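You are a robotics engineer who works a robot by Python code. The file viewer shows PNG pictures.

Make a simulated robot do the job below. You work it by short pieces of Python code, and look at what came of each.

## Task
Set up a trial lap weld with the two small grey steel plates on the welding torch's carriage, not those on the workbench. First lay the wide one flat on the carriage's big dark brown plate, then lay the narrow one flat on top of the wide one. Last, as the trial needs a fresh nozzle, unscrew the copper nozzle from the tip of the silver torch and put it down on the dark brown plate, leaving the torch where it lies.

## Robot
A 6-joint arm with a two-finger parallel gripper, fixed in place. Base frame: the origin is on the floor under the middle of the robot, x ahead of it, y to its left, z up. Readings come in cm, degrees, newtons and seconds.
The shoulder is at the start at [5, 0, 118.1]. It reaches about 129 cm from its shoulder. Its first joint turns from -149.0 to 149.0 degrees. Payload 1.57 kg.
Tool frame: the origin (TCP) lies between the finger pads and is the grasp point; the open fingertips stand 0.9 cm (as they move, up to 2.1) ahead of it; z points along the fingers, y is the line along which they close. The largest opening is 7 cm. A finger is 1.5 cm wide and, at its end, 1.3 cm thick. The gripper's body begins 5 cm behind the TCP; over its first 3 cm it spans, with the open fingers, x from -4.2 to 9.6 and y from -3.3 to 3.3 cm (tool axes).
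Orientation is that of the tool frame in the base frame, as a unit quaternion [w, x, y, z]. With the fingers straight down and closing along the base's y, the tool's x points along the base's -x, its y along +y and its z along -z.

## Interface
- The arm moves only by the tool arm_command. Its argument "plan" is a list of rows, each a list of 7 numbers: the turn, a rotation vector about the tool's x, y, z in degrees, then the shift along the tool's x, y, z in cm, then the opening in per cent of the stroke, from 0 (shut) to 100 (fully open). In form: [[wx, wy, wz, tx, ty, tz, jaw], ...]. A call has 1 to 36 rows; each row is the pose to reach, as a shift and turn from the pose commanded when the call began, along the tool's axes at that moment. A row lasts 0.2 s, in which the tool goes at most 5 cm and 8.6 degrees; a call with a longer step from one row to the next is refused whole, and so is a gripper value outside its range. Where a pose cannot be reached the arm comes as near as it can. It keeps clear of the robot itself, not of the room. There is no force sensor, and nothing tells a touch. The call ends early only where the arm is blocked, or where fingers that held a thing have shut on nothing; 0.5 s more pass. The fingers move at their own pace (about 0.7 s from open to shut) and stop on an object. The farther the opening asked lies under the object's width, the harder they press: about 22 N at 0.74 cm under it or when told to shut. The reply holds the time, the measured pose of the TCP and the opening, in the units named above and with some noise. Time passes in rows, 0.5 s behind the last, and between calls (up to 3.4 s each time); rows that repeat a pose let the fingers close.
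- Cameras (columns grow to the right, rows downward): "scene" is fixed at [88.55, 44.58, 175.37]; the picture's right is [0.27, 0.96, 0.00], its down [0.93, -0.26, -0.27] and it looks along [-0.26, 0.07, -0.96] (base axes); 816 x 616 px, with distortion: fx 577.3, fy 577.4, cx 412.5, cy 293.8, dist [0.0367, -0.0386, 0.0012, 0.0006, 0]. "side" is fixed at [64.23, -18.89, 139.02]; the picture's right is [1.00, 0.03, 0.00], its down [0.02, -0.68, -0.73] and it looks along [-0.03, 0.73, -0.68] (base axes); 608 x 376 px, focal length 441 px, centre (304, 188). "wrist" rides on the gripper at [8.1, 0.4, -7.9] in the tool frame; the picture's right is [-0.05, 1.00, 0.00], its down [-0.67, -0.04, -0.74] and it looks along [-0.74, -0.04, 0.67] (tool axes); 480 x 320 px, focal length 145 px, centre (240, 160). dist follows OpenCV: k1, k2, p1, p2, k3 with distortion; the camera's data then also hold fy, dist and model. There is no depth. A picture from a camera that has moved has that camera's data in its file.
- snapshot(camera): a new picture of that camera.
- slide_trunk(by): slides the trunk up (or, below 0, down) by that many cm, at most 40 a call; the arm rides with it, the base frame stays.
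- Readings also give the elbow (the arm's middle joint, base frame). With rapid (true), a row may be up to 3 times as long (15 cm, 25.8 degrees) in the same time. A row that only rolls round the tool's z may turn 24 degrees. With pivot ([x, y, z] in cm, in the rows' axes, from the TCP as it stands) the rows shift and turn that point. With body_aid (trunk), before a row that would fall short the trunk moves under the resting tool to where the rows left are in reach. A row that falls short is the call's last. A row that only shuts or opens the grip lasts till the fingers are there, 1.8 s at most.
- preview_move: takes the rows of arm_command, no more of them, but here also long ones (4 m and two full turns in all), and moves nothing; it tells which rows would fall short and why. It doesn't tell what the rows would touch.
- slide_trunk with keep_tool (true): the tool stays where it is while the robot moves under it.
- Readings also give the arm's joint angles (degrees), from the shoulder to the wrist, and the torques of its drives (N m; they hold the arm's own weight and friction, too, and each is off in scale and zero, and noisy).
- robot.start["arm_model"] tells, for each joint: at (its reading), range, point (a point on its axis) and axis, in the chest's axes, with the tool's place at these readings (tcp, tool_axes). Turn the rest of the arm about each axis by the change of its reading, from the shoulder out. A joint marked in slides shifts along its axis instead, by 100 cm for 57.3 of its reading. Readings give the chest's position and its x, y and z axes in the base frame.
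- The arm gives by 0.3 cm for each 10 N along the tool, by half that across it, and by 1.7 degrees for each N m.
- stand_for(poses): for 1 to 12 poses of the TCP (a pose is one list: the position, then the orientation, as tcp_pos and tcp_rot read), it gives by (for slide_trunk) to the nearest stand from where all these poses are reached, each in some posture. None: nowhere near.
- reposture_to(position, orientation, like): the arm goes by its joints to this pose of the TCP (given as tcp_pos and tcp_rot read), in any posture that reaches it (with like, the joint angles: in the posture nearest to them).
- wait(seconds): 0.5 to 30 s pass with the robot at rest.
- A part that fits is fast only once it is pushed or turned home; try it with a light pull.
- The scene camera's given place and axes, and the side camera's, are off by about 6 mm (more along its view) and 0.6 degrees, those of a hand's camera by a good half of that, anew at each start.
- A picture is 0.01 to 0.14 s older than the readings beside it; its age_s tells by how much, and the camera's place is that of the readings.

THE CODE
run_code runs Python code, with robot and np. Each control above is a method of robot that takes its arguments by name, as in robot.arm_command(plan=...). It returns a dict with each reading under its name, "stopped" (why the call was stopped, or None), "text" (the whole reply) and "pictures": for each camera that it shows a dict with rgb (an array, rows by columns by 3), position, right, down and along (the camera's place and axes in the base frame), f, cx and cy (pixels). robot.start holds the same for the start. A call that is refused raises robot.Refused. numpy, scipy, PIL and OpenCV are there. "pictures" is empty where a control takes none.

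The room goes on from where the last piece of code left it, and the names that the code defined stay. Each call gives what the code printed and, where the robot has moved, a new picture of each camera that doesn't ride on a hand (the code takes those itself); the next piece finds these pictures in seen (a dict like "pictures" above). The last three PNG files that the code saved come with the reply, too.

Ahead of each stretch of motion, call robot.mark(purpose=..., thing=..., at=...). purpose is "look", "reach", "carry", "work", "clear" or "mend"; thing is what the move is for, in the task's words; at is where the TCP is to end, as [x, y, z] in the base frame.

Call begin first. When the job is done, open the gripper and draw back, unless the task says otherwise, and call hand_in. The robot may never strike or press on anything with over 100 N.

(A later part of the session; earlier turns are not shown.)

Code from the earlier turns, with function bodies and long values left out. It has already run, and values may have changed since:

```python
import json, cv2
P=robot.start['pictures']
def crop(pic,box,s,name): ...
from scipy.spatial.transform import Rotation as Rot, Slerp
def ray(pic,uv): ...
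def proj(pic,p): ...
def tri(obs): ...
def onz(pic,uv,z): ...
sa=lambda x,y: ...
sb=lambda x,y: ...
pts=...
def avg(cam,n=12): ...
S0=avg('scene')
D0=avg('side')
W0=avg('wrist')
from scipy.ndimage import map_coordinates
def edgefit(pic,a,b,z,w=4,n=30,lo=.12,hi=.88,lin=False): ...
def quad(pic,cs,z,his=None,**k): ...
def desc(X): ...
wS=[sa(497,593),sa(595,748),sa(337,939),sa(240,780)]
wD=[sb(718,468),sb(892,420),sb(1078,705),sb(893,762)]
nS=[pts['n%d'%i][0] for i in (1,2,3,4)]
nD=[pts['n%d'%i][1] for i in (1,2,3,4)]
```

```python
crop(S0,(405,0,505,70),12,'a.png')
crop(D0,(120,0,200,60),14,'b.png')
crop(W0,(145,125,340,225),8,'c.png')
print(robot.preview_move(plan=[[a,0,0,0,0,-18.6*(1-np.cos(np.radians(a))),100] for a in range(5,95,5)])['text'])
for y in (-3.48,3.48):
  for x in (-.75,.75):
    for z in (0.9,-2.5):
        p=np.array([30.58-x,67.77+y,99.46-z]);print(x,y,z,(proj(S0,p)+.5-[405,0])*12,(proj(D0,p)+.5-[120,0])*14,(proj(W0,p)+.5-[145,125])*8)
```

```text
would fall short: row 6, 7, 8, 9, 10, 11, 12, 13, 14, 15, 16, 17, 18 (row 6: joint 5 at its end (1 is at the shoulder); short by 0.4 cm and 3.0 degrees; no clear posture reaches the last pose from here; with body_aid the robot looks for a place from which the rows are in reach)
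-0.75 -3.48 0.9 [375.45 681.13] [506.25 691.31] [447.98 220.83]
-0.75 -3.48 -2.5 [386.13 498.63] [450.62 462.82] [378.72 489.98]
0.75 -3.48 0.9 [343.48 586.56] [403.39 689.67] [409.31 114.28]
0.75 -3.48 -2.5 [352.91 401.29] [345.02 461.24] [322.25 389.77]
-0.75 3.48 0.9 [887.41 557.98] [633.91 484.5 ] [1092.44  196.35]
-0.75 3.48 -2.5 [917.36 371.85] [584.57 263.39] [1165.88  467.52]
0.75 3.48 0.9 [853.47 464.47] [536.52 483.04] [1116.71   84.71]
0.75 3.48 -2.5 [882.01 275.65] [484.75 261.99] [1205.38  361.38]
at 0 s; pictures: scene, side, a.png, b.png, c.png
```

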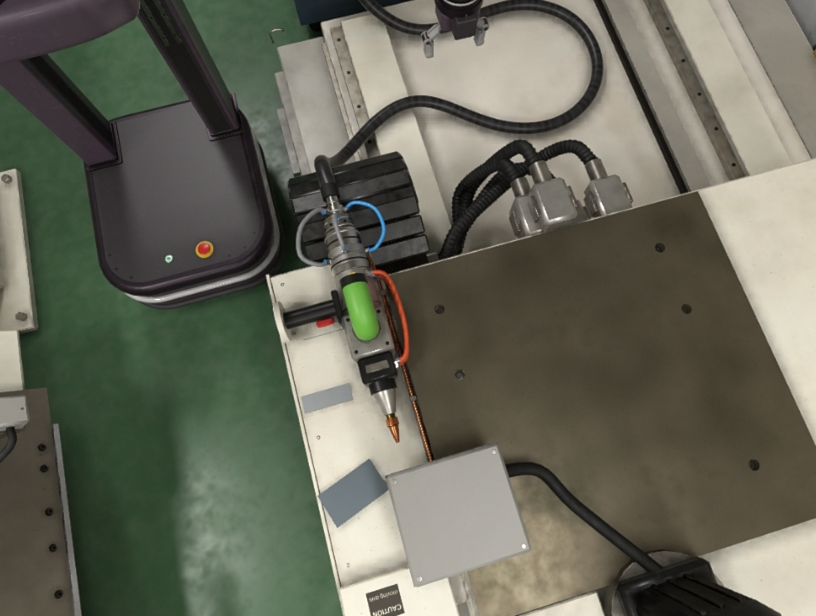

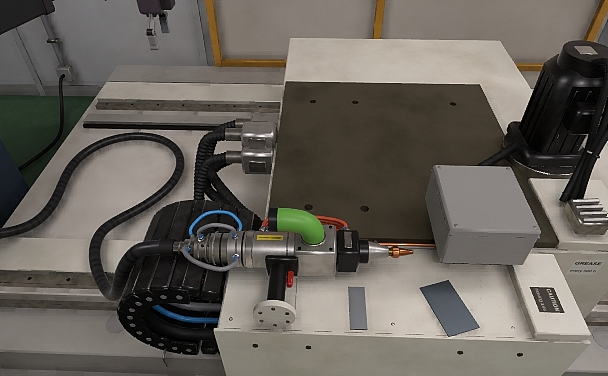

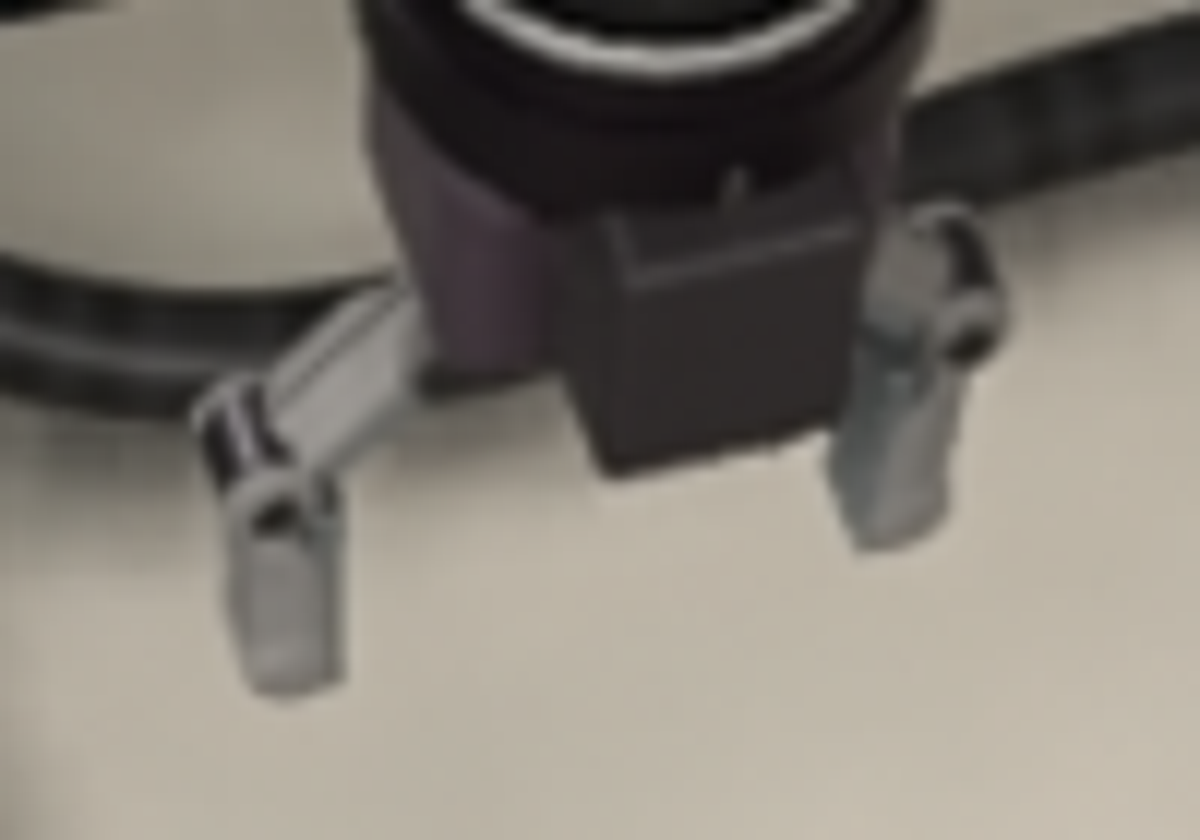

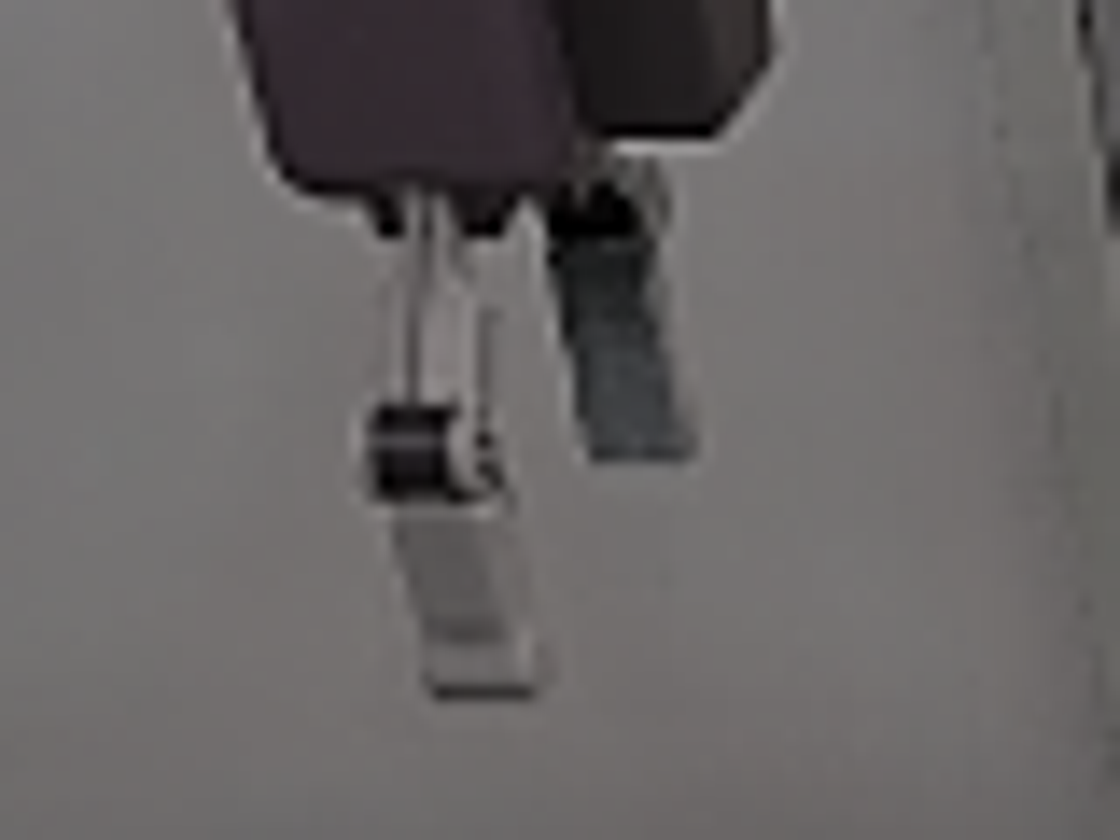

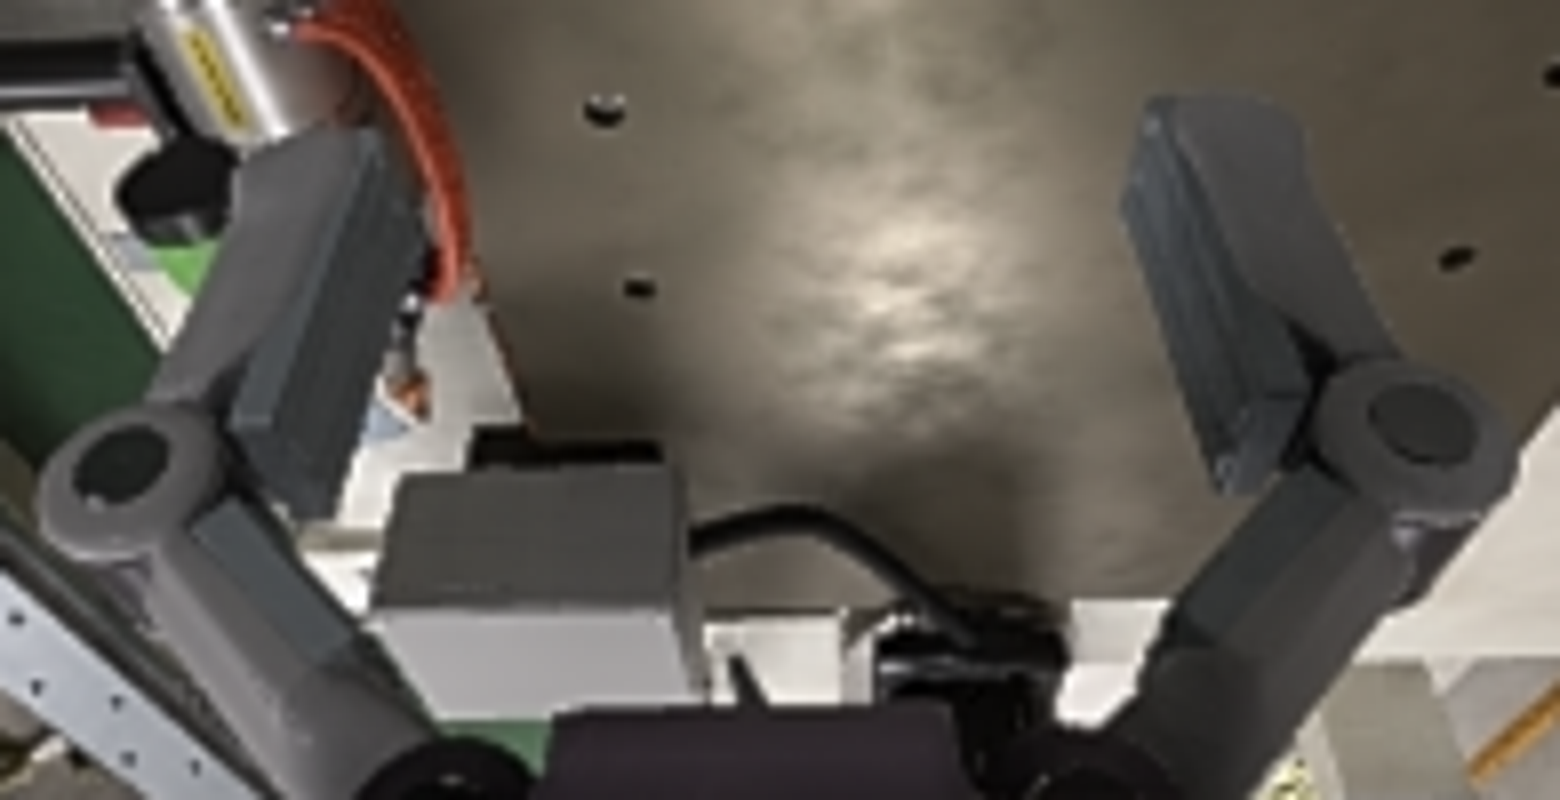

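```python
def q2R(q): return Rot.from_quat([q[1],q[2],q[3],q[0]])
def R2q(R): q=R.as_quat(); return [q[3],q[0],q[1],q[2]]
RD=q2R([0,0,1,0])
Rz=lambda a:Rot.from_euler('z',a,degrees=True)
Rx=lambda a:Rot.from_euler('x',a,degrees=True)
Ry=lambda a:Rot.from_euler('y',a,degrees=True)
LW=18.65
cmd={'p':np.array(robot.start['tcp_pos']),'R':RD,'j':100}
last=robot.start
def rows(poses):
    out=[]
    for p,R,j in poses:
        out.append([*np.degrees((cmd['R'].inv()*R).as_rotvec()),*cmd['R'].inv().apply(np.array(p)-cmd['p']),float(j)])
    return [[float(x) for x in r] for r in out]
def show(r):
    print('t',r['t'],'stop',r['stopped'],'p',r['tcp_pos'],'q',r['tcp_rot'],'w',r['gripper_width'],'\n  J',r['joint angles'],'T',r['joint torques'],'chest',r['chest position'],
      '\n  dp',np.array(r['tcp_pos'])-cmd['p'],'dR',np.degrees((q2R(r['tcp_rot'])*cmd['R'].inv()).as_rotvec()))
def go(poses,**k):
    global last
    r=robot.arm_command(plan=rows(poses),**k);last=r
    cmd.update(p=np.array(poses[-1][0],float),R=poses[-1][1],j=poses[-1][2]);show(r);return r
def ease(n): 
    t=np.arange(1,n+1)/n; return t*t*(3-2*t)
views=[dict(S=S0,D=D0,W=W0,p=np.array(robot.start['tcp_pos']),R=RD,w=6.96)]
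def view(n=6):
    v=dict(S=avg('scene',n),D=avg('side',n),W=avg('wrist',n),p=np.array(last['tcp_pos']),R=q2R(last['tcp_rot']),w=last['gripper_width'],cp=cmd['p'].copy(),cR=cmd['R'])
    views.append(v);return v
p0=cmd['p'].copy();p1=np.array([66,44,p0[2]])
ps=[];n=15
for i,s in enumerate(ease(n)):
    p=p0+(p1-p0)*s;p[2]-={12:1.0,13:2.2,14:3.0}.get(i,0)
    ps.append((p,Rz(10*s)*RD,100))
robot.mark(purpose='reach',thing='wide grey steel plate',at=[66,44,96.5])
r=go(ps);print(r['text'])
v=view();crop(v['W'],(0,0,480,320),3,'c.png')
```

```text
t 3.0 stop None p [62.87, 46.32, 99.47] q [-0.001, -0.078, 0.997, 0.001] w 6.96 
  J [-38.6, 0.0, 7.3, 7.6, 0.1, -90.0, 29.6] T [-0.34, -0.03, -0.15, -0.11, -0.1, 0.08, 0.07] chest [-0.0, -0.04, 118.12] 
  dp [-3.13  2.32  3.01] dR [ 0.1   0.12 -1.05]
t: 3.0
tcp_pos: [62.87, 46.32, 99.47]
tcp_rot: [-0.001, -0.078, 0.997, 0.001]
gripper_width: 6.96
joint angles: [-38.6, 0.0, 7.3, 7.6, 0.1, -90.0, 29.6]
joint torques: [-0.34, -0.03, -0.15, -0.11, -0.1, 0.08, 0.07]
elbow: [55.41, 39.93, 118.11]
out of reach, approached as far as the arm can: row 13 (row 13: the arm can't take that pose from this posture; short by 1.8 cm and 0.0 degrees)
joints allow a turn about the tool's z of: [140.0, -200.0]
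trunk travel left (down, up): [-67.6, 29.4]
chest position: [-0.0, -0.04, 118.12]
chest axes: [[1.0, 0.0, 0.0002], [0.0, 1.0, -0.0001], [-0.0002, 0.0001, 1.0]]
at 3 s; pictures: scene, side, c.png
```

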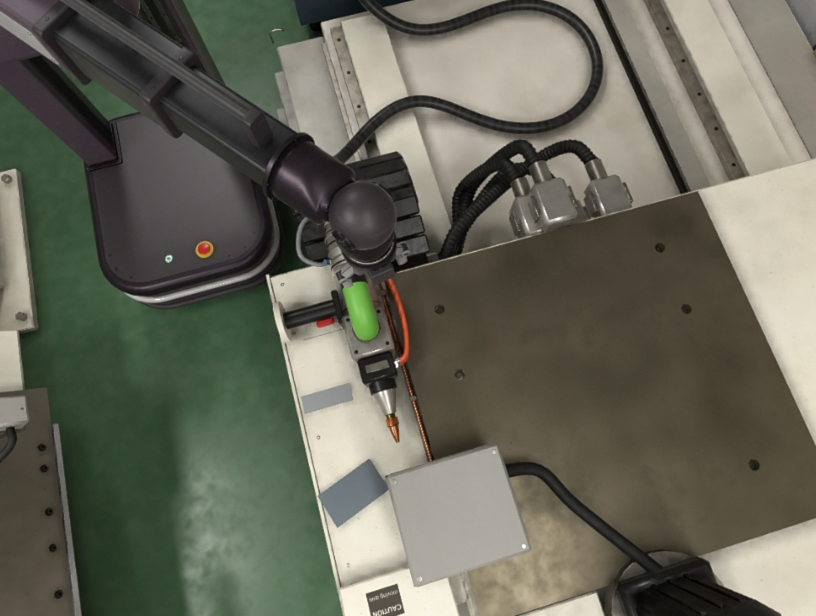

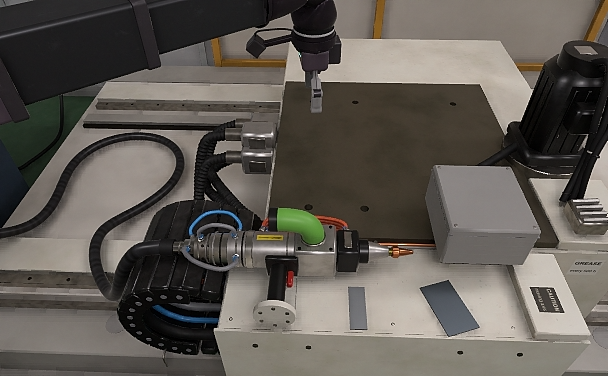

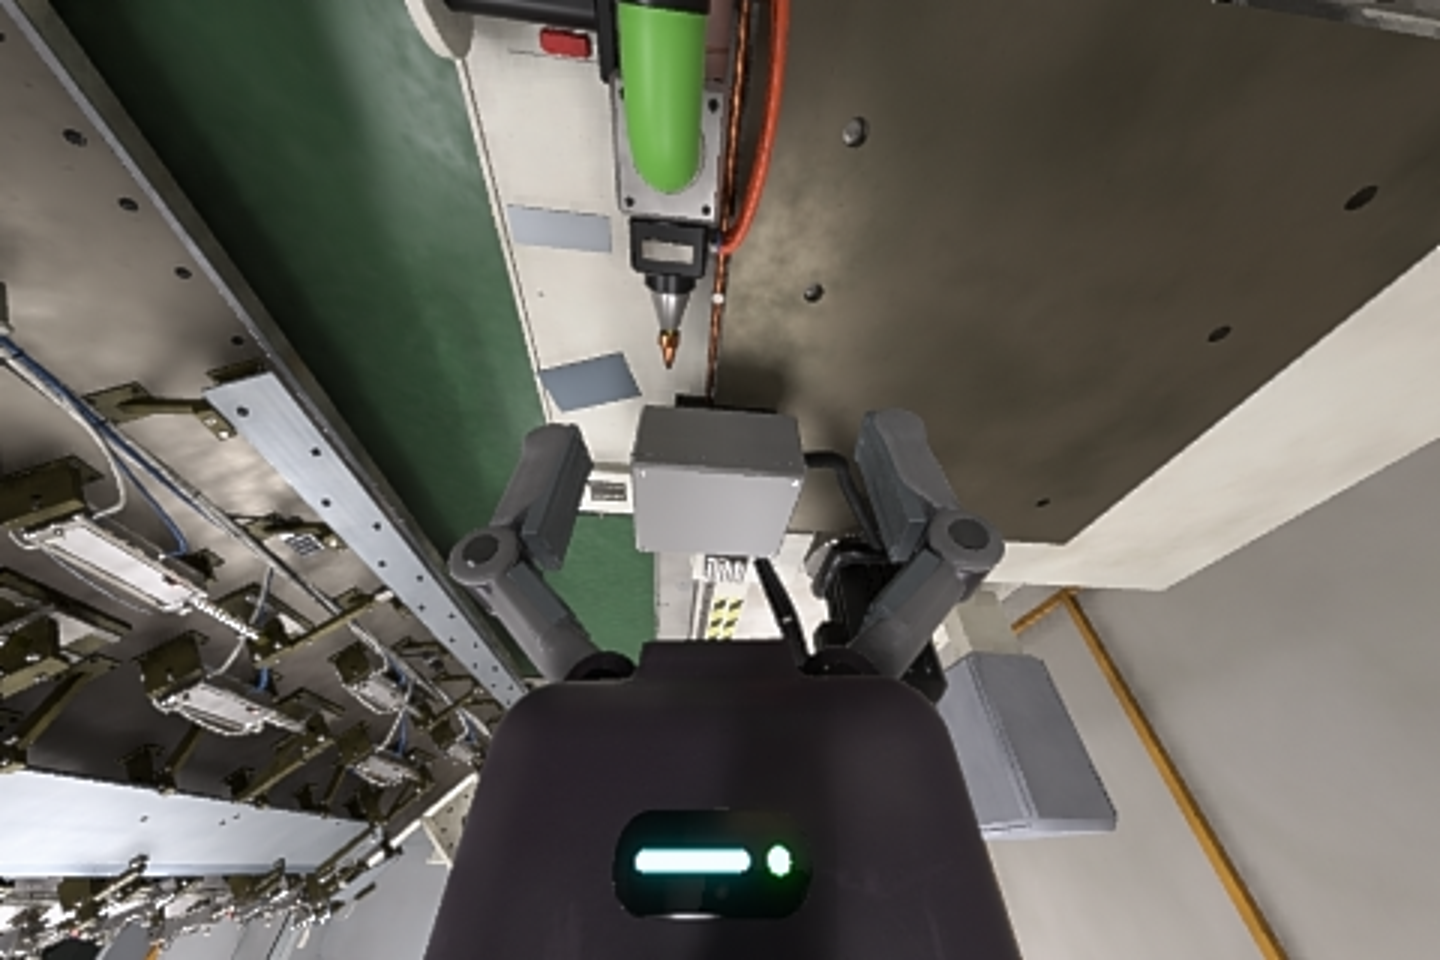

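```python
for dz in (0,-1,2,-3): print(dz,robot.preview_move(plan=[[0,0,0,0,0,dz,100]])['text'][:140])
print(ps[12][0],ps[12][1].as_quat())
v=views[1]
crop(v['W'],(150,0,310,150),8,'a.png')
crop(v['D'],(0,0,360,140),4.2,'b.png')
crop(v['D'],(295,65,340,120),18,'c.png')
```

```text
0 every row is in reach
-1 would fall short: row 1 (row 1: the arm can't take that pose from this posture; short by 1.0 cm and 0.0 degrees; no clear posture reaches th
2 would fall short: row 1 (row 1: the arm can't take that pose from this posture; short by 2.0 cm and 0.0 degrees; no clear posture reaches th
-3 would fall short: row 1 (row 1: the arm can't take that pose from this posture; short by 3.0 cm and 0.0 degrees; no clear posture reaches th
[64.28 45.16 98.46] [-0.08  1.    0.    0.  ]
at 3 s; pictures: scene, side, a.png, b.png, c.png
```

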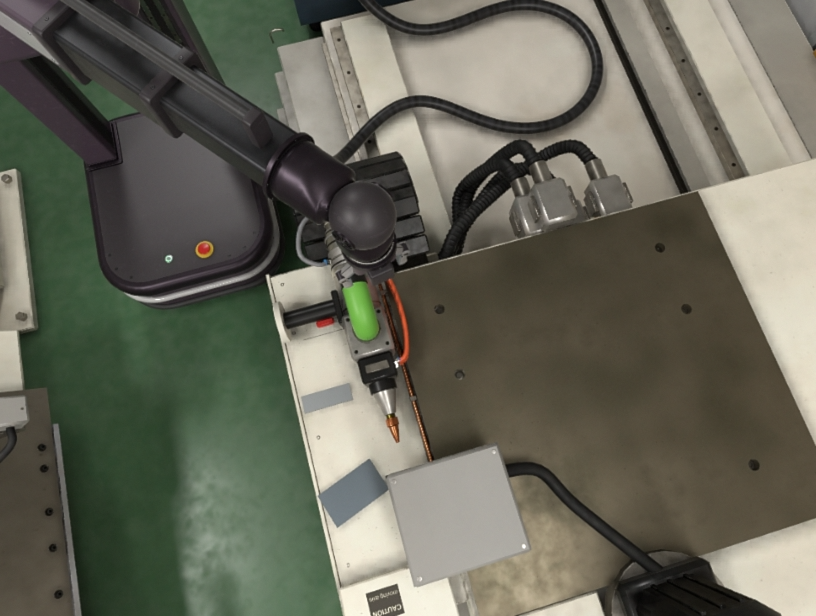

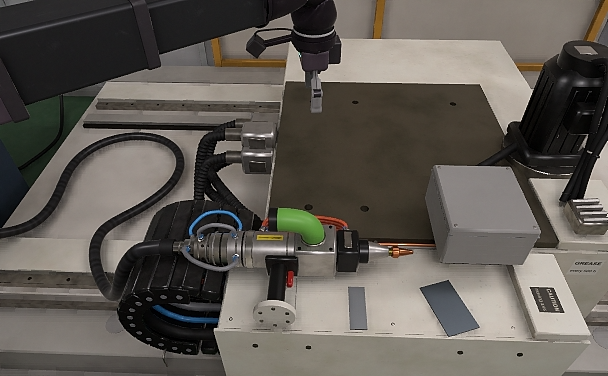

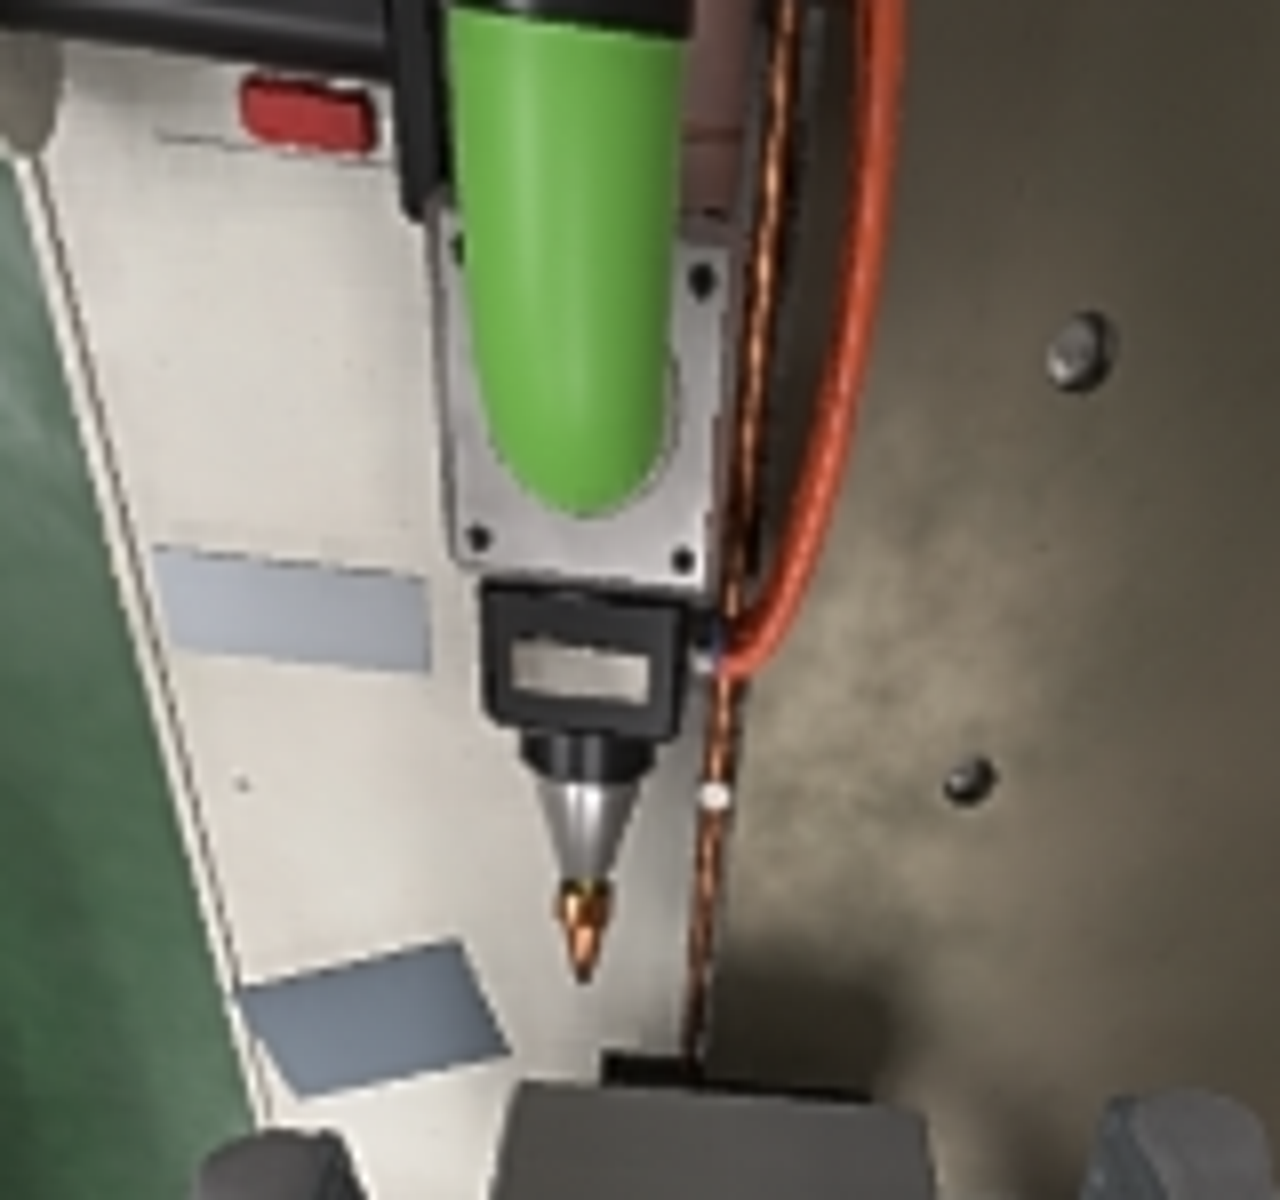

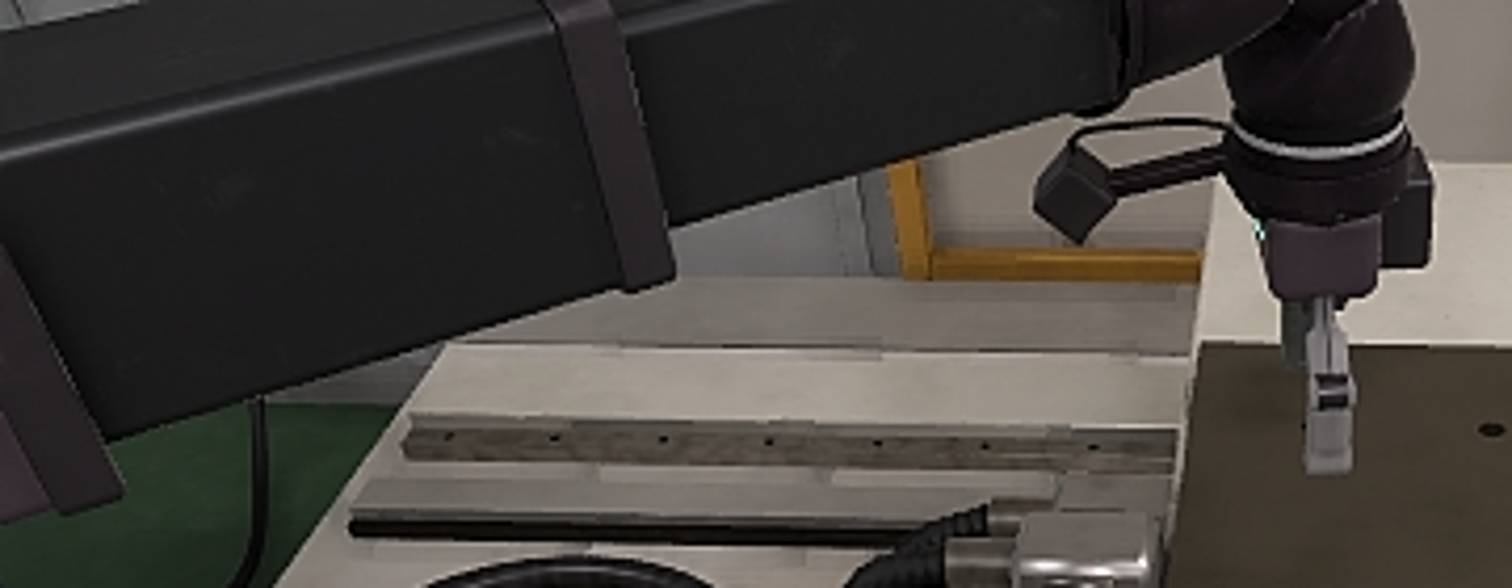

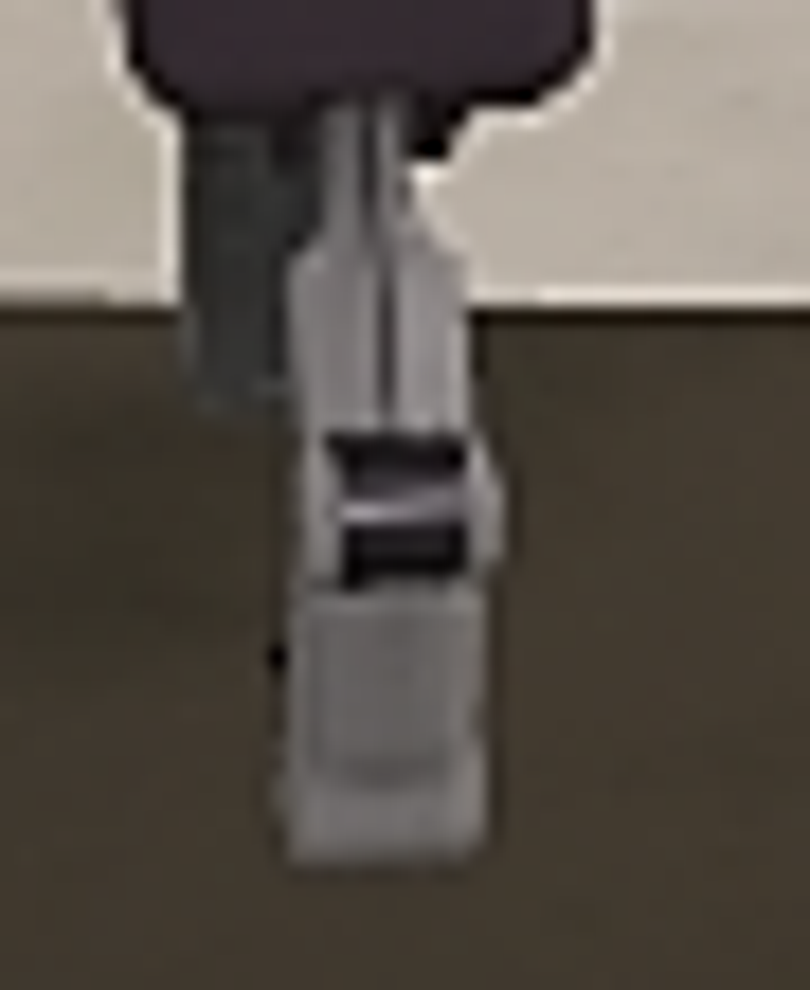

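```python
from scipy.optimize import least_squares
cmd.update(p=np.array(last['tcp_pos']),R=Rz(8.96)*RD)
views[1]['cp']=cmd['p'].copy();views[1]['cR']=cmd['R']
def C(x0,y0,s): return lambda x,y:(x0+x/s-.5,y0+y/s-.5)
obs=[] # (view, cam, name or tool point, uv, sigma)
for k,(a,b) in pts.items():
    if k in('nozbase',):continue
    obs+= [(0,'S',k,a,.5),(0,'D',k,b,.5)]
obs.append((0,'D','w2',sb(892,419),.5))
c=C(240,130,2.5);d=C(180,130,3.5)
obs+=[(0,'S','h1',c(498,447),.5),(0,'S','h2',c(549,611),.5),(0,'D','h1',d(450,270),.5),(0,'D','h2',d(646,274),.5),
 (0,'S','bs2',c(635,804),.5),(0,'D','bs2',d(907,131),.5),(0,'S','bs3',c(710,1041),.5),(0,'D','bs3',d(1147,135),.5),(0,'S','bs4',c(449,1123),.5),(0,'D','bs4',d(1241,340),.5)]
for nme,a,b in [('h3',(659.5,246.8),(312.5,101)),('h4',(686,308.7),(355,101.7)),('h5',(754,464.7),(452.3,103))]: obs+=[(0,'S',nme,a,.8),(0,'D',nme,b,.8)]
c=C(150,0,8)
for k,uv in dict(n1=(429,577),n2=(432,673),n3=(172,650),n4=(151,545),w1=(461,938),w2=(513,1053),w3=(299,1098),w4=(232,992),tip=(583,980),ts1=(479,538),ts2=(683,559),h1=(1082,351),h2=(969,780)).items(): obs.append((1,'W',k,c(*uv),.4))
c=C(0,0,3)
for k,uv in dict(h3=(1361,197),h4=(1219,333),h5=(1042,502),bs2=(795,483),boxscrew=(642,473)).items(): obs.append((1,'W',k,c(*uv),.6))
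c=C(130,110,6)
for k,uv in dict(h1=(544,172),h2=(569,306),h3=(1263,142),h4=(1182,284)).items(): obs.append((0,'W',k,c(*uv),.4))
hx=.72
c=C(145,125,8)
for tp,uv in [((hx,-3.48,.9),(378,128)),((hx,3.48,.9),(1148,96)),((-hx,3.48,.9),(1119,207)),((-hx,-3.48,.9),(424,232))]: obs.append((0,'W',tp,c(*uv),.7))
c=C(405,0,12)
for tp,uv in [((-hx,-3.48,.9),(344,680)),((-hx,3.48,.9),(856,552))]: obs.append((0,'S',tp,c(*uv),.6))
c=C(120,0,14)
for tp,uv in [((0,3.48,.9),(642,463))]: obs.append((0,'D',tp,c(*uv),.6))
c=C(295,65,18)
for tp,uv in [((hx,3.48,.9),(188,418))]: obs.append((1,'D',tp,c(*uv),.7))
cal={k:np.zeros(7) for k in 'SDW'}
def fix(pic,k,x=None):
    x=cal[k] if x is None else x
    M=np.c_[pic['right'],pic['down'],pic['along']];U,_,Vt=np.linalg.svd(M);M=U@Vt
    M2=M@Rot.from_rotvec(np.radians(x[3:6])).as_matrix()
    q=dict(pic);q.update(position=pic['position']+M@x[:3],right=M2[:,0],down=M2[:,1],along=M2[:,2],f=pic['f']*(1+x[6]/100),fy=pic.get('fy',pic['f'])*(1+x[6]/100))
    return q
PT={}
def BA(verbose=True):
    names=sorted({o[2] for o in obs if isinstance(o[2],str)})
    for nme in names:
        if nme not in PT: PT[nme]=tri([(fix(views[o[0]][o[1]],o[1]),o[3]) for o in obs if o[2]==nme])[0]
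    x0=np.r_[np.concatenate([cal[k] for k in 'SDW']),np.concatenate([PT[n] for n in names])]
    def res(x):
        cc={k:x[7*i:7*i+7] for i,k in enumerate('SDW')};pp=dict(zip(names,x[21:].reshape(-1,3)));r=[];ch={}
        for vi,k,nme,uv,sg in obs:
            if (vi,k) not in ch: ch[vi,k]=fix(views[vi][k],k,cc[k])
            X=pp[nme] if isinstance(nme,str) else views[vi]['p']+views[vi]['R'].apply(nme)
            r+=list((proj(ch[vi,k],X)-uv)/sg)
        for k in 'SD': r+=list(cc[k]/[.5,.5,1,.5,.5,.5,.2])
        r+=list(cc['W']/[.3,.3,.7,.35,.35,.35,.2])
        for g in (['h1','h2','h3','h4','h5'],['n1','n2','n3','n4','w1','w2','w3','w4']):
            z=np.array([pp[a][2] for a in g]);r+=list((z-z.mean())/.05)
        return np.array(r)
    s=least_squares(res,x0,loss='soft_l1',f_scale=1.5)
    sd=np.sqrt(np.diag(np.linalg.inv(s.jac.T@s.jac)))
    for i,k in enumerate('SDW'): cal[k]=s.x[7*i:7*i+7];print(k,cal[k],sd[7*i:7*i+7])
    for i,nme in enumerate(names):
        PT[nme]=s.x[21+3*i:24+3*i]
        if verbose: print(nme,PT[nme],sd[21+3*i:24+3*i])
    r=s.fun[:2*len(obs)].reshape(-1,2);print('rms',np.sqrt((r**2).mean()))
    for o,e in zip(obs,r):
        if np.abs(e).max()>1.8: print('  out',o[:3],e)
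BA()
D1=fix(views[1]['D'],'D');S1=fix(views[1]['S'],'S');W1=fix(views[1]['W'],'W');Sf=fix(S0,'S');Df=fix(D0,'D')
a=np.radians(38.6);u=np.array([np.cos(a),np.sin(a),0]);nn=np.array([np.sin(a),-np.cos(a),0]);c=C(0,0,4.2)
for hw in (3,4):
  for uv in [(1100,115),(1070,112),(675,226),(630,292),(620,290),(110,441),(70,516),(0,524),(555,40),(0,160),(1180,72)]:
    o,dd=ray(D1,c(*uv));t=(hw-(o-[5,0,0])@nn)/(dd@nn);X=o+t*dd;print(hw,uv,'r',((X-[5,0,0])@u).round(1),'dz',(X[2]-118.12).round(1))
```

```text
S [ 0.34  0.03 -1.01 -0.22 -0.11  0.23 -0.02] [0.32 0.37 0.31 0.19 0.19 0.12 0.2 ]
D [ 0.15  0.15 -0.7  -0.25 -0.42  0.   -0.03] [0.26 0.27 0.34 0.17 0.16 0.14 0.2 ]
W [-0.03 -0.24  0.84 -0.19  0.17  0.06 -0.09] [0.04 0.05 0.09 0.18 0.15 0.13 0.19]
boxscrew [91.8  40.37 73.66] [0.17 0.15 0.21]
bs2 [91.76 58.08 73.57] [0.17 0.15 0.23]
bs3 [107.22  58.21  73.56] [0.2  0.18 0.27]
bs4 [107.28  40.43  73.6 ] [0.22 0.17 0.25]
h1 [61.91 57.8  59.71] [0.13 0.12 0.19]
h2 [75.99 57.86 59.71] [0.15 0.14 0.2 ]
h3 [ 61.68 106.84  59.72] [0.17 0.21 0.2 ]
h4 [ 75.77 106.9   59.72] [0.19 0.22 0.2 ]
h5 [107.85 107.09  59.71] [0.25 0.28 0.2 ]
n1 [71.32 35.97 57.77] [0.15 0.15 0.21]
n2 [74.82 35.86 57.78] [0.15 0.15 0.21]
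n3 [74.89 25.84 57.78] [0.16 0.17 0.21]
n4 [71.4  25.81 57.76] [0.16 0.17 0.21]
screw [80.1  27.33 57.64] [0.17 0.18 0.28]
tip [85.53 42.41 62.27] [0.17 0.15 0.25]
ts1 [67.24 39.25 66.42] [0.13 0.12 0.22]
ts2 [67.2  45.47 66.38] [0.12 0.12 0.22]
w1 [86.8  36.16 57.77] [0.18 0.17 0.21]
w2 [93.45 38.5  57.77] [0.22 0.19 0.21]
w3 [97.39 27.11 57.79] [0.22 0.19 0.21]
w4 [90.83 24.85 57.78] [0.2  0.18 0.21]
rms 0.3625646791936771
3 (1100, 115) r 63.3 dz -3.3
3 (1070, 112) r 62.3 dz -2.9
3 (675, 226) r 49.3 dz -2.8
3 (630, 292) r 47.6 dz -4.3
3 (620, 290) r 47.4 dz -4.1
3 (110, 441) r 34.1 dz -4.0
3 (70, 516) r 32.5 dz -5.6
3 (0, 524) r 31.1 dz -5.2
3 (555, 40) r 47.4 dz 2.8
3 (0, 160) r 34.7 dz 3.1
3 (1180, 72) r 66.4 dz -2.7
4 (1100, 115) r 62.8 dz -2.8
4 (1070, 112) r 61.7 dz -2.4
4 (675, 226) r 49.0 dz -2.3
4 (630, 292) r 47.3 dz -3.8
4 (620, 290) r 47.1 dz -3.6
4 (110, 441) r 34.1 dz -3.5
4 (70, 516) r 32.5 dz -5.1
4 (0, 524) r 31.1 dz -4.7
4 (555, 40) r 47.2 dz 3.2
4 (0, 160) r 34.7 dz 3.5
4 (1180, 72) r 65.8 dz -2.2
at 3 s; pictures: none, as the robot has not moved
```

```python
cS=C(305,445,11);cD=C(405,270,13)
for uv in [(5,30),(125,590),(232,1040)]: print('edge S',onz(Sf,cS(*uv),57.65))
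for uv in [(0,880),(570,897),(1165,915)]: print('edge D',onz(Df,cD(*uv),57.65))
def ony(pic,uv,y): o,d=ray(pic,uv);return o+d*(y-o[1])/d[1]
c=C(240,130,2.5);d=C(180,130,3.5)
print('green silhouette on axis plane',ony(Df,d(360,272),42.4),ony(Df,d(360,352),42.4))
print('flange top',tri([(Sf,c(88,482)),(Df,d(330,610))]))
print('brown corner',onz(Sf,(698,192),59.7),onz(Sf,c(365,360),59.7),onz(Sf,c(480,800),59.7))
print('box corners',[onz(Sf,c(*uv),73.6) for uv in [(367,872),(645,792),(727,1049),(438,1142)]])
# bench edge: line in scene and wrist1
def plane(pic,a,b):
    o,d1=ray(pic,a);_,d2=ray(pic,b);n=np.cross(d1,d2);return n,n@o
n1,k1=plane(Sf,(58,424),(80,612));n2,k2=plane(W1,(0,0),(540/3,680/3))
for x in (60,100): print('bench edge',x,np.linalg.solve(np.array([n1,n2,[1,0,0]]),[k1,k2,x]))
print(tri([(Sf,(49,512)),(W1,(127/3,204/3))]),tri([(Sf,(52.5,548)),(W1,(182/3,272/3))]))
def ori(az,th):  # fingers point to azimuth az, th below the horizontal; closing line in that vertical plane
    return Rz(az-90)*Rx(90-th)*RD
def wc(p,R): return np.array(p)-LW*R.apply([0,0,1])
def ik(p,R):
    w=wc(p,R);a=np.arctan2(w[1]+.05,w[0]-5.0);r=np.hypot(w[0]-5,w[1]+.05)
    z=Rz(-np.degrees(a)).apply(R.apply([0,0,1]));j6=-np.degrees(np.arccos(z[0]));j5=np.degrees(np.arctan2(z[1],-z[2]))
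    M=(Rz(np.degrees(a))*Rx(j5)*Ry(-(j6+90))*RD).inv()*R
    return np.array([-np.degrees(a),r,j5,j6,np.degrees(M.as_rotvec()[2]),w[2]])
print(ik(cmd['p'],cmd['R']))
for p,az,th in [((94,25,56),109,45),((96,22,57.7),109,0),((95,22,57.7),100,0),((70,75,66),90,40),((70,75,62),90,65)]: print(ik(p,ori(az,th)))
```

```text
edge S [81.35 24.46 57.65]
edge S [91.17 24.4  57.65]
edge S [98.78 24.53 57.65]
edge D [82.19 24.46 57.65]
edge D [90.82 24.5  57.65]
edge D [99.77 24.55 57.65]
green silhouette on axis plane [57.21 42.4  75.28] [56.94 42.4  68.27]
flange top (array([56.92, 25.54, 66.29]), array([0.42, 0.42]))
brown corner [ 52.05 119.77  59.7 ] [51.48 49.1  59.7 ] [88.61 48.4  59.7 ]
box corners [array([91.06, 39.31, 73.6 ]), array([91.19, 59.01, 73.6 ]), array([107.97,  59.11,  73.6 ]), array([108.16,  39.44,  73.6 ])]
bench edge 60 [ 60.   -35.8   32.93]
bench edge 100 [100.   -37.77  29.26]
(array([ 80.34, -32.35,  41.91]), array([2.83, 2.83])) (array([ 88.02, -30.65,  43.92]), array([3.33, 3.33]))
[-38.7   74.16   0.   -90.    29.74 118.12]
[ -7.68  94.14  44.44 -97.98  -8.06  69.19]
[  -2.6    97.17   90.   -106.4    -0.     57.7 ]
[ -2.26  93.31  90.   -97.74  -0.    57.7 ]
[-43.07  88.98  41.04 -58.46  31.    77.99]
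[-45.94  93.47  17.97 -72.32  43.12  78.9 ]
at 3 s; pictures: none, as the robot has not moved
```

```python
LW=18.65
def H(): return cmd['p'][2]-LW*cmd['R'].apply([0,0,1])[2]
def onarc(xy,R,h=None): return np.array([xy[0],xy[1],(H() if h is None else h)+LW*R.apply([0,0,1])[2]])
def path(f,vmax=4.0,wmax=7.0,nmin=3):
    for n in range(nmin,80):
        ps=[f(s) for s in ease(n)];al=[(cmd['p'],cmd['R'],0)]+ps
        if all(np.linalg.norm(b[0]-a[0])<=vmax and np.degrees((a[1].inv()*b[1]).magnitude())<=wmax for a,b in zip(al,al[1:])): return ps
    raise Exception('too long')
def line(xy,R,j=None,**k):
    p0=cmd['p'][:2].copy();sl=Slerp([0,1],Rot.concatenate([cmd['R'],R]));j0=cmd['j'];j=j0 if j is None else j
    return path(lambda s:(onarc(p0+(np.array(xy[:2])-p0)*s,sl(s)),sl(s),j0+(j-j0)*s),**k)
def trunk(by):
    global last
    r=robot.slide_trunk(by=float(by));last=r;cmd['p']=cmd['p']+[0,0,by];show(r);return r
def prev(ps): print(len(ps),robot.preview_move(plan=rows(ps))['text'])
AZ=109.3;U=np.array([np.cos(np.radians(AZ)),np.sin(np.radians(AZ)),0])
near=(PT['w3']+PT['w4'])/2;ct=near+1.9*U
Rd=ori(AZ,50);pd=ct-Rd.apply([0,3.48,.9]);print(ct,pd,pd+Rd.apply([0,-3.48,.9]))
ps=line(pd,Rd);prev(ps)
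robot.mark(purpose='reach',thing='wide grey steel plate',at=[float(x) for x in pd])
r=go(ps)
v=view()
assert np.linalg.norm(np.array(r['tcp_pos'])-cmd['p'])<.6
print(pd[2]+2-cmd['p'][2])
crop(v['W'],(0,0,480,320),3,'a.png')
trunk(-40)
v=view();crop(v['W'],(0,0,480,320),3,'b.png')
```

```text
[93.49 27.77 57.78] [94.56 24.71 56.24] [95.25 22.74 53.31]
15 would fall short: row 5, 6 (row 5: the arm can't take that pose from this posture; short by 1.0 cm and 1.0 degrees; another posture of the arm reaches the last pose; with body_aid the robot looks for a place from which the rows are in reach)
t 4.8 stop None p [74.84, 37.91, 100.22] q [-0.023, -0.112, 0.985, 0.127] w 6.96 
  J [-25.1, 0.0, 8.6, 8.9, 14.7, -87.9, 11.7] T [-0.27, -0.03, -0.08, -0.05, 0.28, 0.16, 0.06] chest [-0.01, -0.03, 118.15] 
  dp [-19.72  13.2   -3.61] dR [-24.47  -6.12  -5.89]
Traceback (most recent call last):
  File "code10", line 23, in <module>
    assert np.linalg.norm(np.array(r['tcp_pos'])-cmd['p'])<.6
           ^^^^^^^^^^^^^^^^^^^^^^^^^^^^^^^^^^^^^^^^^^^^^^^^^^
AssertionError
at 5 s; pictures: scene, side
```

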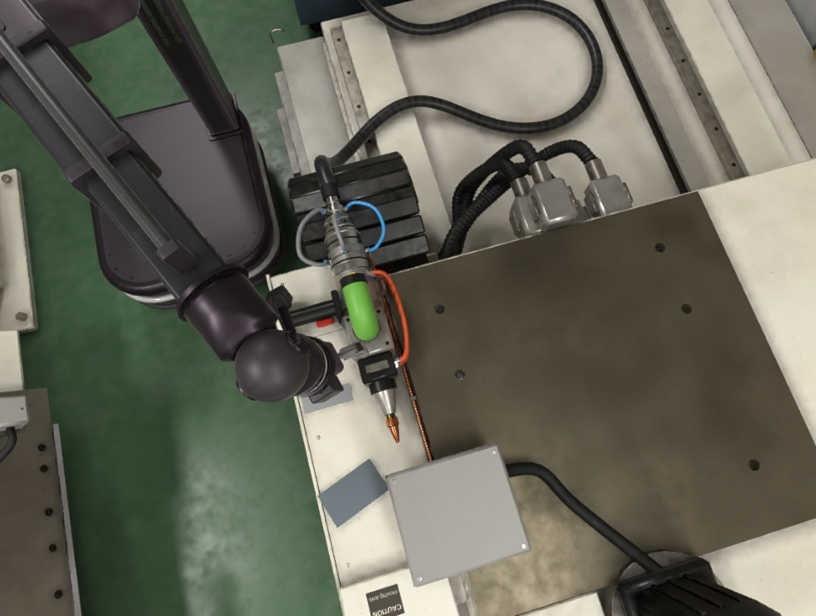

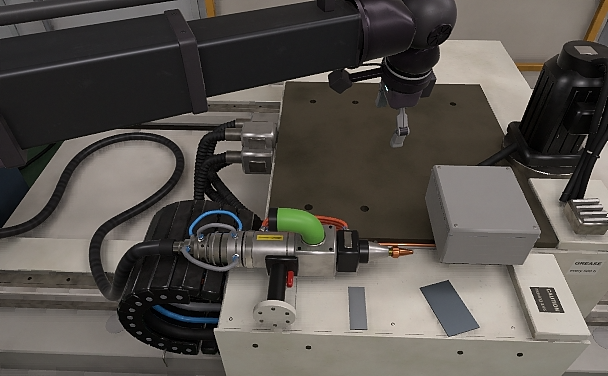

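```python
print(r['text'])
print([ (p.round(2)) for p,R,j in ps[3:7]])
def resync(): cmd.update(p=np.array(last['tcp_pos']),R=q2R(last['tcp_rot']))
resync();print(H(),ik(cmd['p'],cmd['R']))
views[-1]['cp']=cmd['p'].copy();views[-1]['cR']=cmd['R']
for vm in (4.8,4,3,2.5,2,1.5):
    prev(line(pd,Rd,vmax=vm))
for dx in (1,2,3,4,5):
    prev([(cmd['p']+np.array([.9,.42,0])*dx*i,cmd['R'],100) for i in range(1,5)])
    prev([(cmd['p']+np.array([.42,-.9,0])*dx*i,cmd['R'],100) for i in range(1,5)])
```

```text
t: 4.8
tcp_pos: [74.84, 37.91, 100.22]
tcp_rot: [-0.023, -0.112, 0.985, 0.127]
gripper_width: 6.96
joint angles: [-25.1, 0.0, 8.6, 8.9, 14.7, -87.9, 11.7]
joint torques: [-0.27, -0.03, -0.08, -0.05, 0.28, 0.16, 0.06]
elbow: [67.53, 28.93, 118.04]
out of reach, approached as far as the arm can: row 7 (row 7: the arm can't take that pose from this posture; short by 2.6 cm and 3.0 degrees)
joints allow a turn about the tool's z of: [160.0, -180.0]
trunk travel left (down, up): [-67.6, 29.4]
chest position: [-0.01, -0.03, 118.15]
chest axes: [[1.0, 0.0, 0.0002], [0.0, 1.0, -0.0002], [-0.0002, 0.0002, 1.0]]
[array([68.43, 42.53, 99.61]), array([71.09, 40.72, 99.78]), array([ 74.02,  38.71, 100.03]), array([ 77.13,  36.59, 100.39])]
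118.24830036610977 [-25.12  78.65  14.68 -87.87  11.87 118.25]
8 every row is in reach
9 every row is in reach
12 every row is in reach
15 would fall short: row 14 (row 14: the arm can't take that pose from this posture; short by 1.0 cm and 1.0 degrees; no clear posture reaches the last pose from here; with body_aid the robot looks for a place from which the rows are in reach)
18 would fall short: row 14, 15, 16, 17, 18 (row 14: the arm can't take that pose from this posture; short by 1.6 cm and 1.0 degrees; no clear posture reaches the last pose from here; with body_aid the robot looks for a place from which the rows are in reach)
24 would fall short: row 14, 15, 16, 17, 18, 19, 21 (row 14: the arm can't take that pose from this posture; short by 1.6 cm and 1.0 degrees; no clear posture reaches the last pose from here; with body_aid the robot looks for a place from which the rows are in reach)
4 every row is in reach
4 every row is in reach
4 every row is in reach
4 every row is in reach
4 every row is in reach
4 every row is in reach
4 every row is in reach
4 every row is in reach
4 every row is in reach
4 every row is in reach
at 5 s; pictures: scene, side
```

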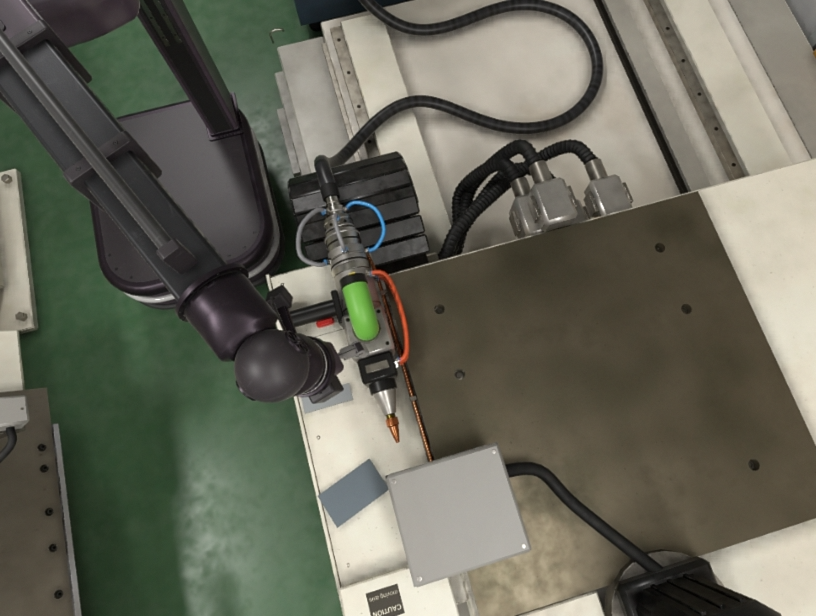

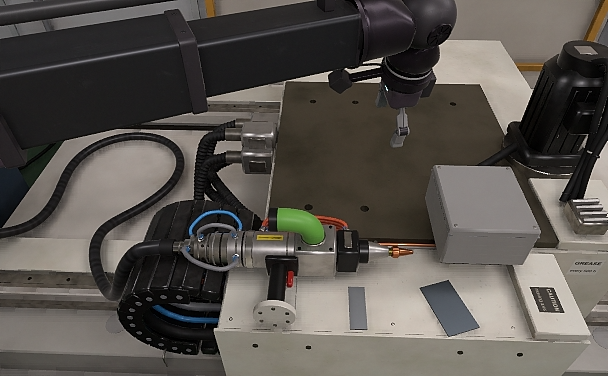

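```python
import re,time
def bad(ps):
    t=robot.preview_move(plan=rows(ps))['text']
    if t.startswith('every'): return []
    return [int(x) for x in re.search(r'row ([\d, ]+) \(',t).group(1).split(',')]
t0=time.time()
for dz in (-.4,-.3,-.2,-.1,-.05,0,.05,.1,.2,.3,.4):
    print(dz,[bad([(p+[0,0,dz],R,j) for p,R,j in line(pd,Rd,vmax=vm)]) for vm in (4,3,2,1.5)])
print(time.time()-t0)
```

```text
-0.4 [[1, 3, 5, 6, 7, 9], [1, 3, 5, 6, 7, 9], [1, 3, 5, 6, 7, 9], [1, 3, 5, 6]]
-0.3 [[5, 6], [], [], []]
-0.2 [[], [], [], []]
-0.1 [[], [], [], [16]]
-0.05 [[], [], [16], [14, 16, 17, 18, 19]]
0 [[], [], [14, 15, 16, 17, 18], [14, 15, 16, 17, 18, 19, 21]]
0.05 [[], [], [13, 14, 15, 16, 17, 18], [13, 14, 15, 16, 17, 18, 19, 20, 21, 22, 23, 24]]
0.1 [[2], [], [8, 12, 13, 14, 15, 16, 17, 18], [4, 8, 10, 12, 13, 14, 15, 16, 17, 18, 19, 20, 21, 22, 23, 24]]
0.2 [[1, 2, 3, 4, 8], [1, 2, 3, 4, 8, 10, 11, 12], [1, 2, 3, 4, 5, 6, 7, 8, 9, 10, 11, 12, 13, 14, 15, 16, 17, 18], [1, 2, 3, 4, 5, 6, 7, 8, 9, 10, 11, 12, 13, 14, 15, 16, 17, 18, 19, 20, 21, 22, 23, 24]]
0.3 [[1, 2, 3, 4, 6, 7, 8, 9], [1, 2, 3, 4, 5, 6, 7, 8, 9, 10, 11, 12], [1, 2, 3, 4, 5, 6, 7, 8, 9, 10, 11, 12, 13, 14, 15, 16, 17, 18], [1, 2, 3, 4, 5, 6, 7, 8, 9, 10, 11, 12, 13, 14, 15, 16, 17, 18, 19, 20, 21, 22, 23, 24]]
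0.4 [[1, 2, 3, 4, 5, 6, 7, 8, 9], [1, 2, 3, 4, 5, 6, 7, 8, 9, 10, 11, 12], [1, 2, 3, 4, 5, 6, 7, 8, 9, 10, 11, 12, 13, 14, 15, 16, 17, 18], [1, 2, 3, 4, 5, 6, 7, 8, 9, 10, 11, 12, 13, 14, 15, 16, 17, 18, 19, 20, 21, 22, 23, 24]]
11.003957033157349
at 5 s; pictures: scene, side
```

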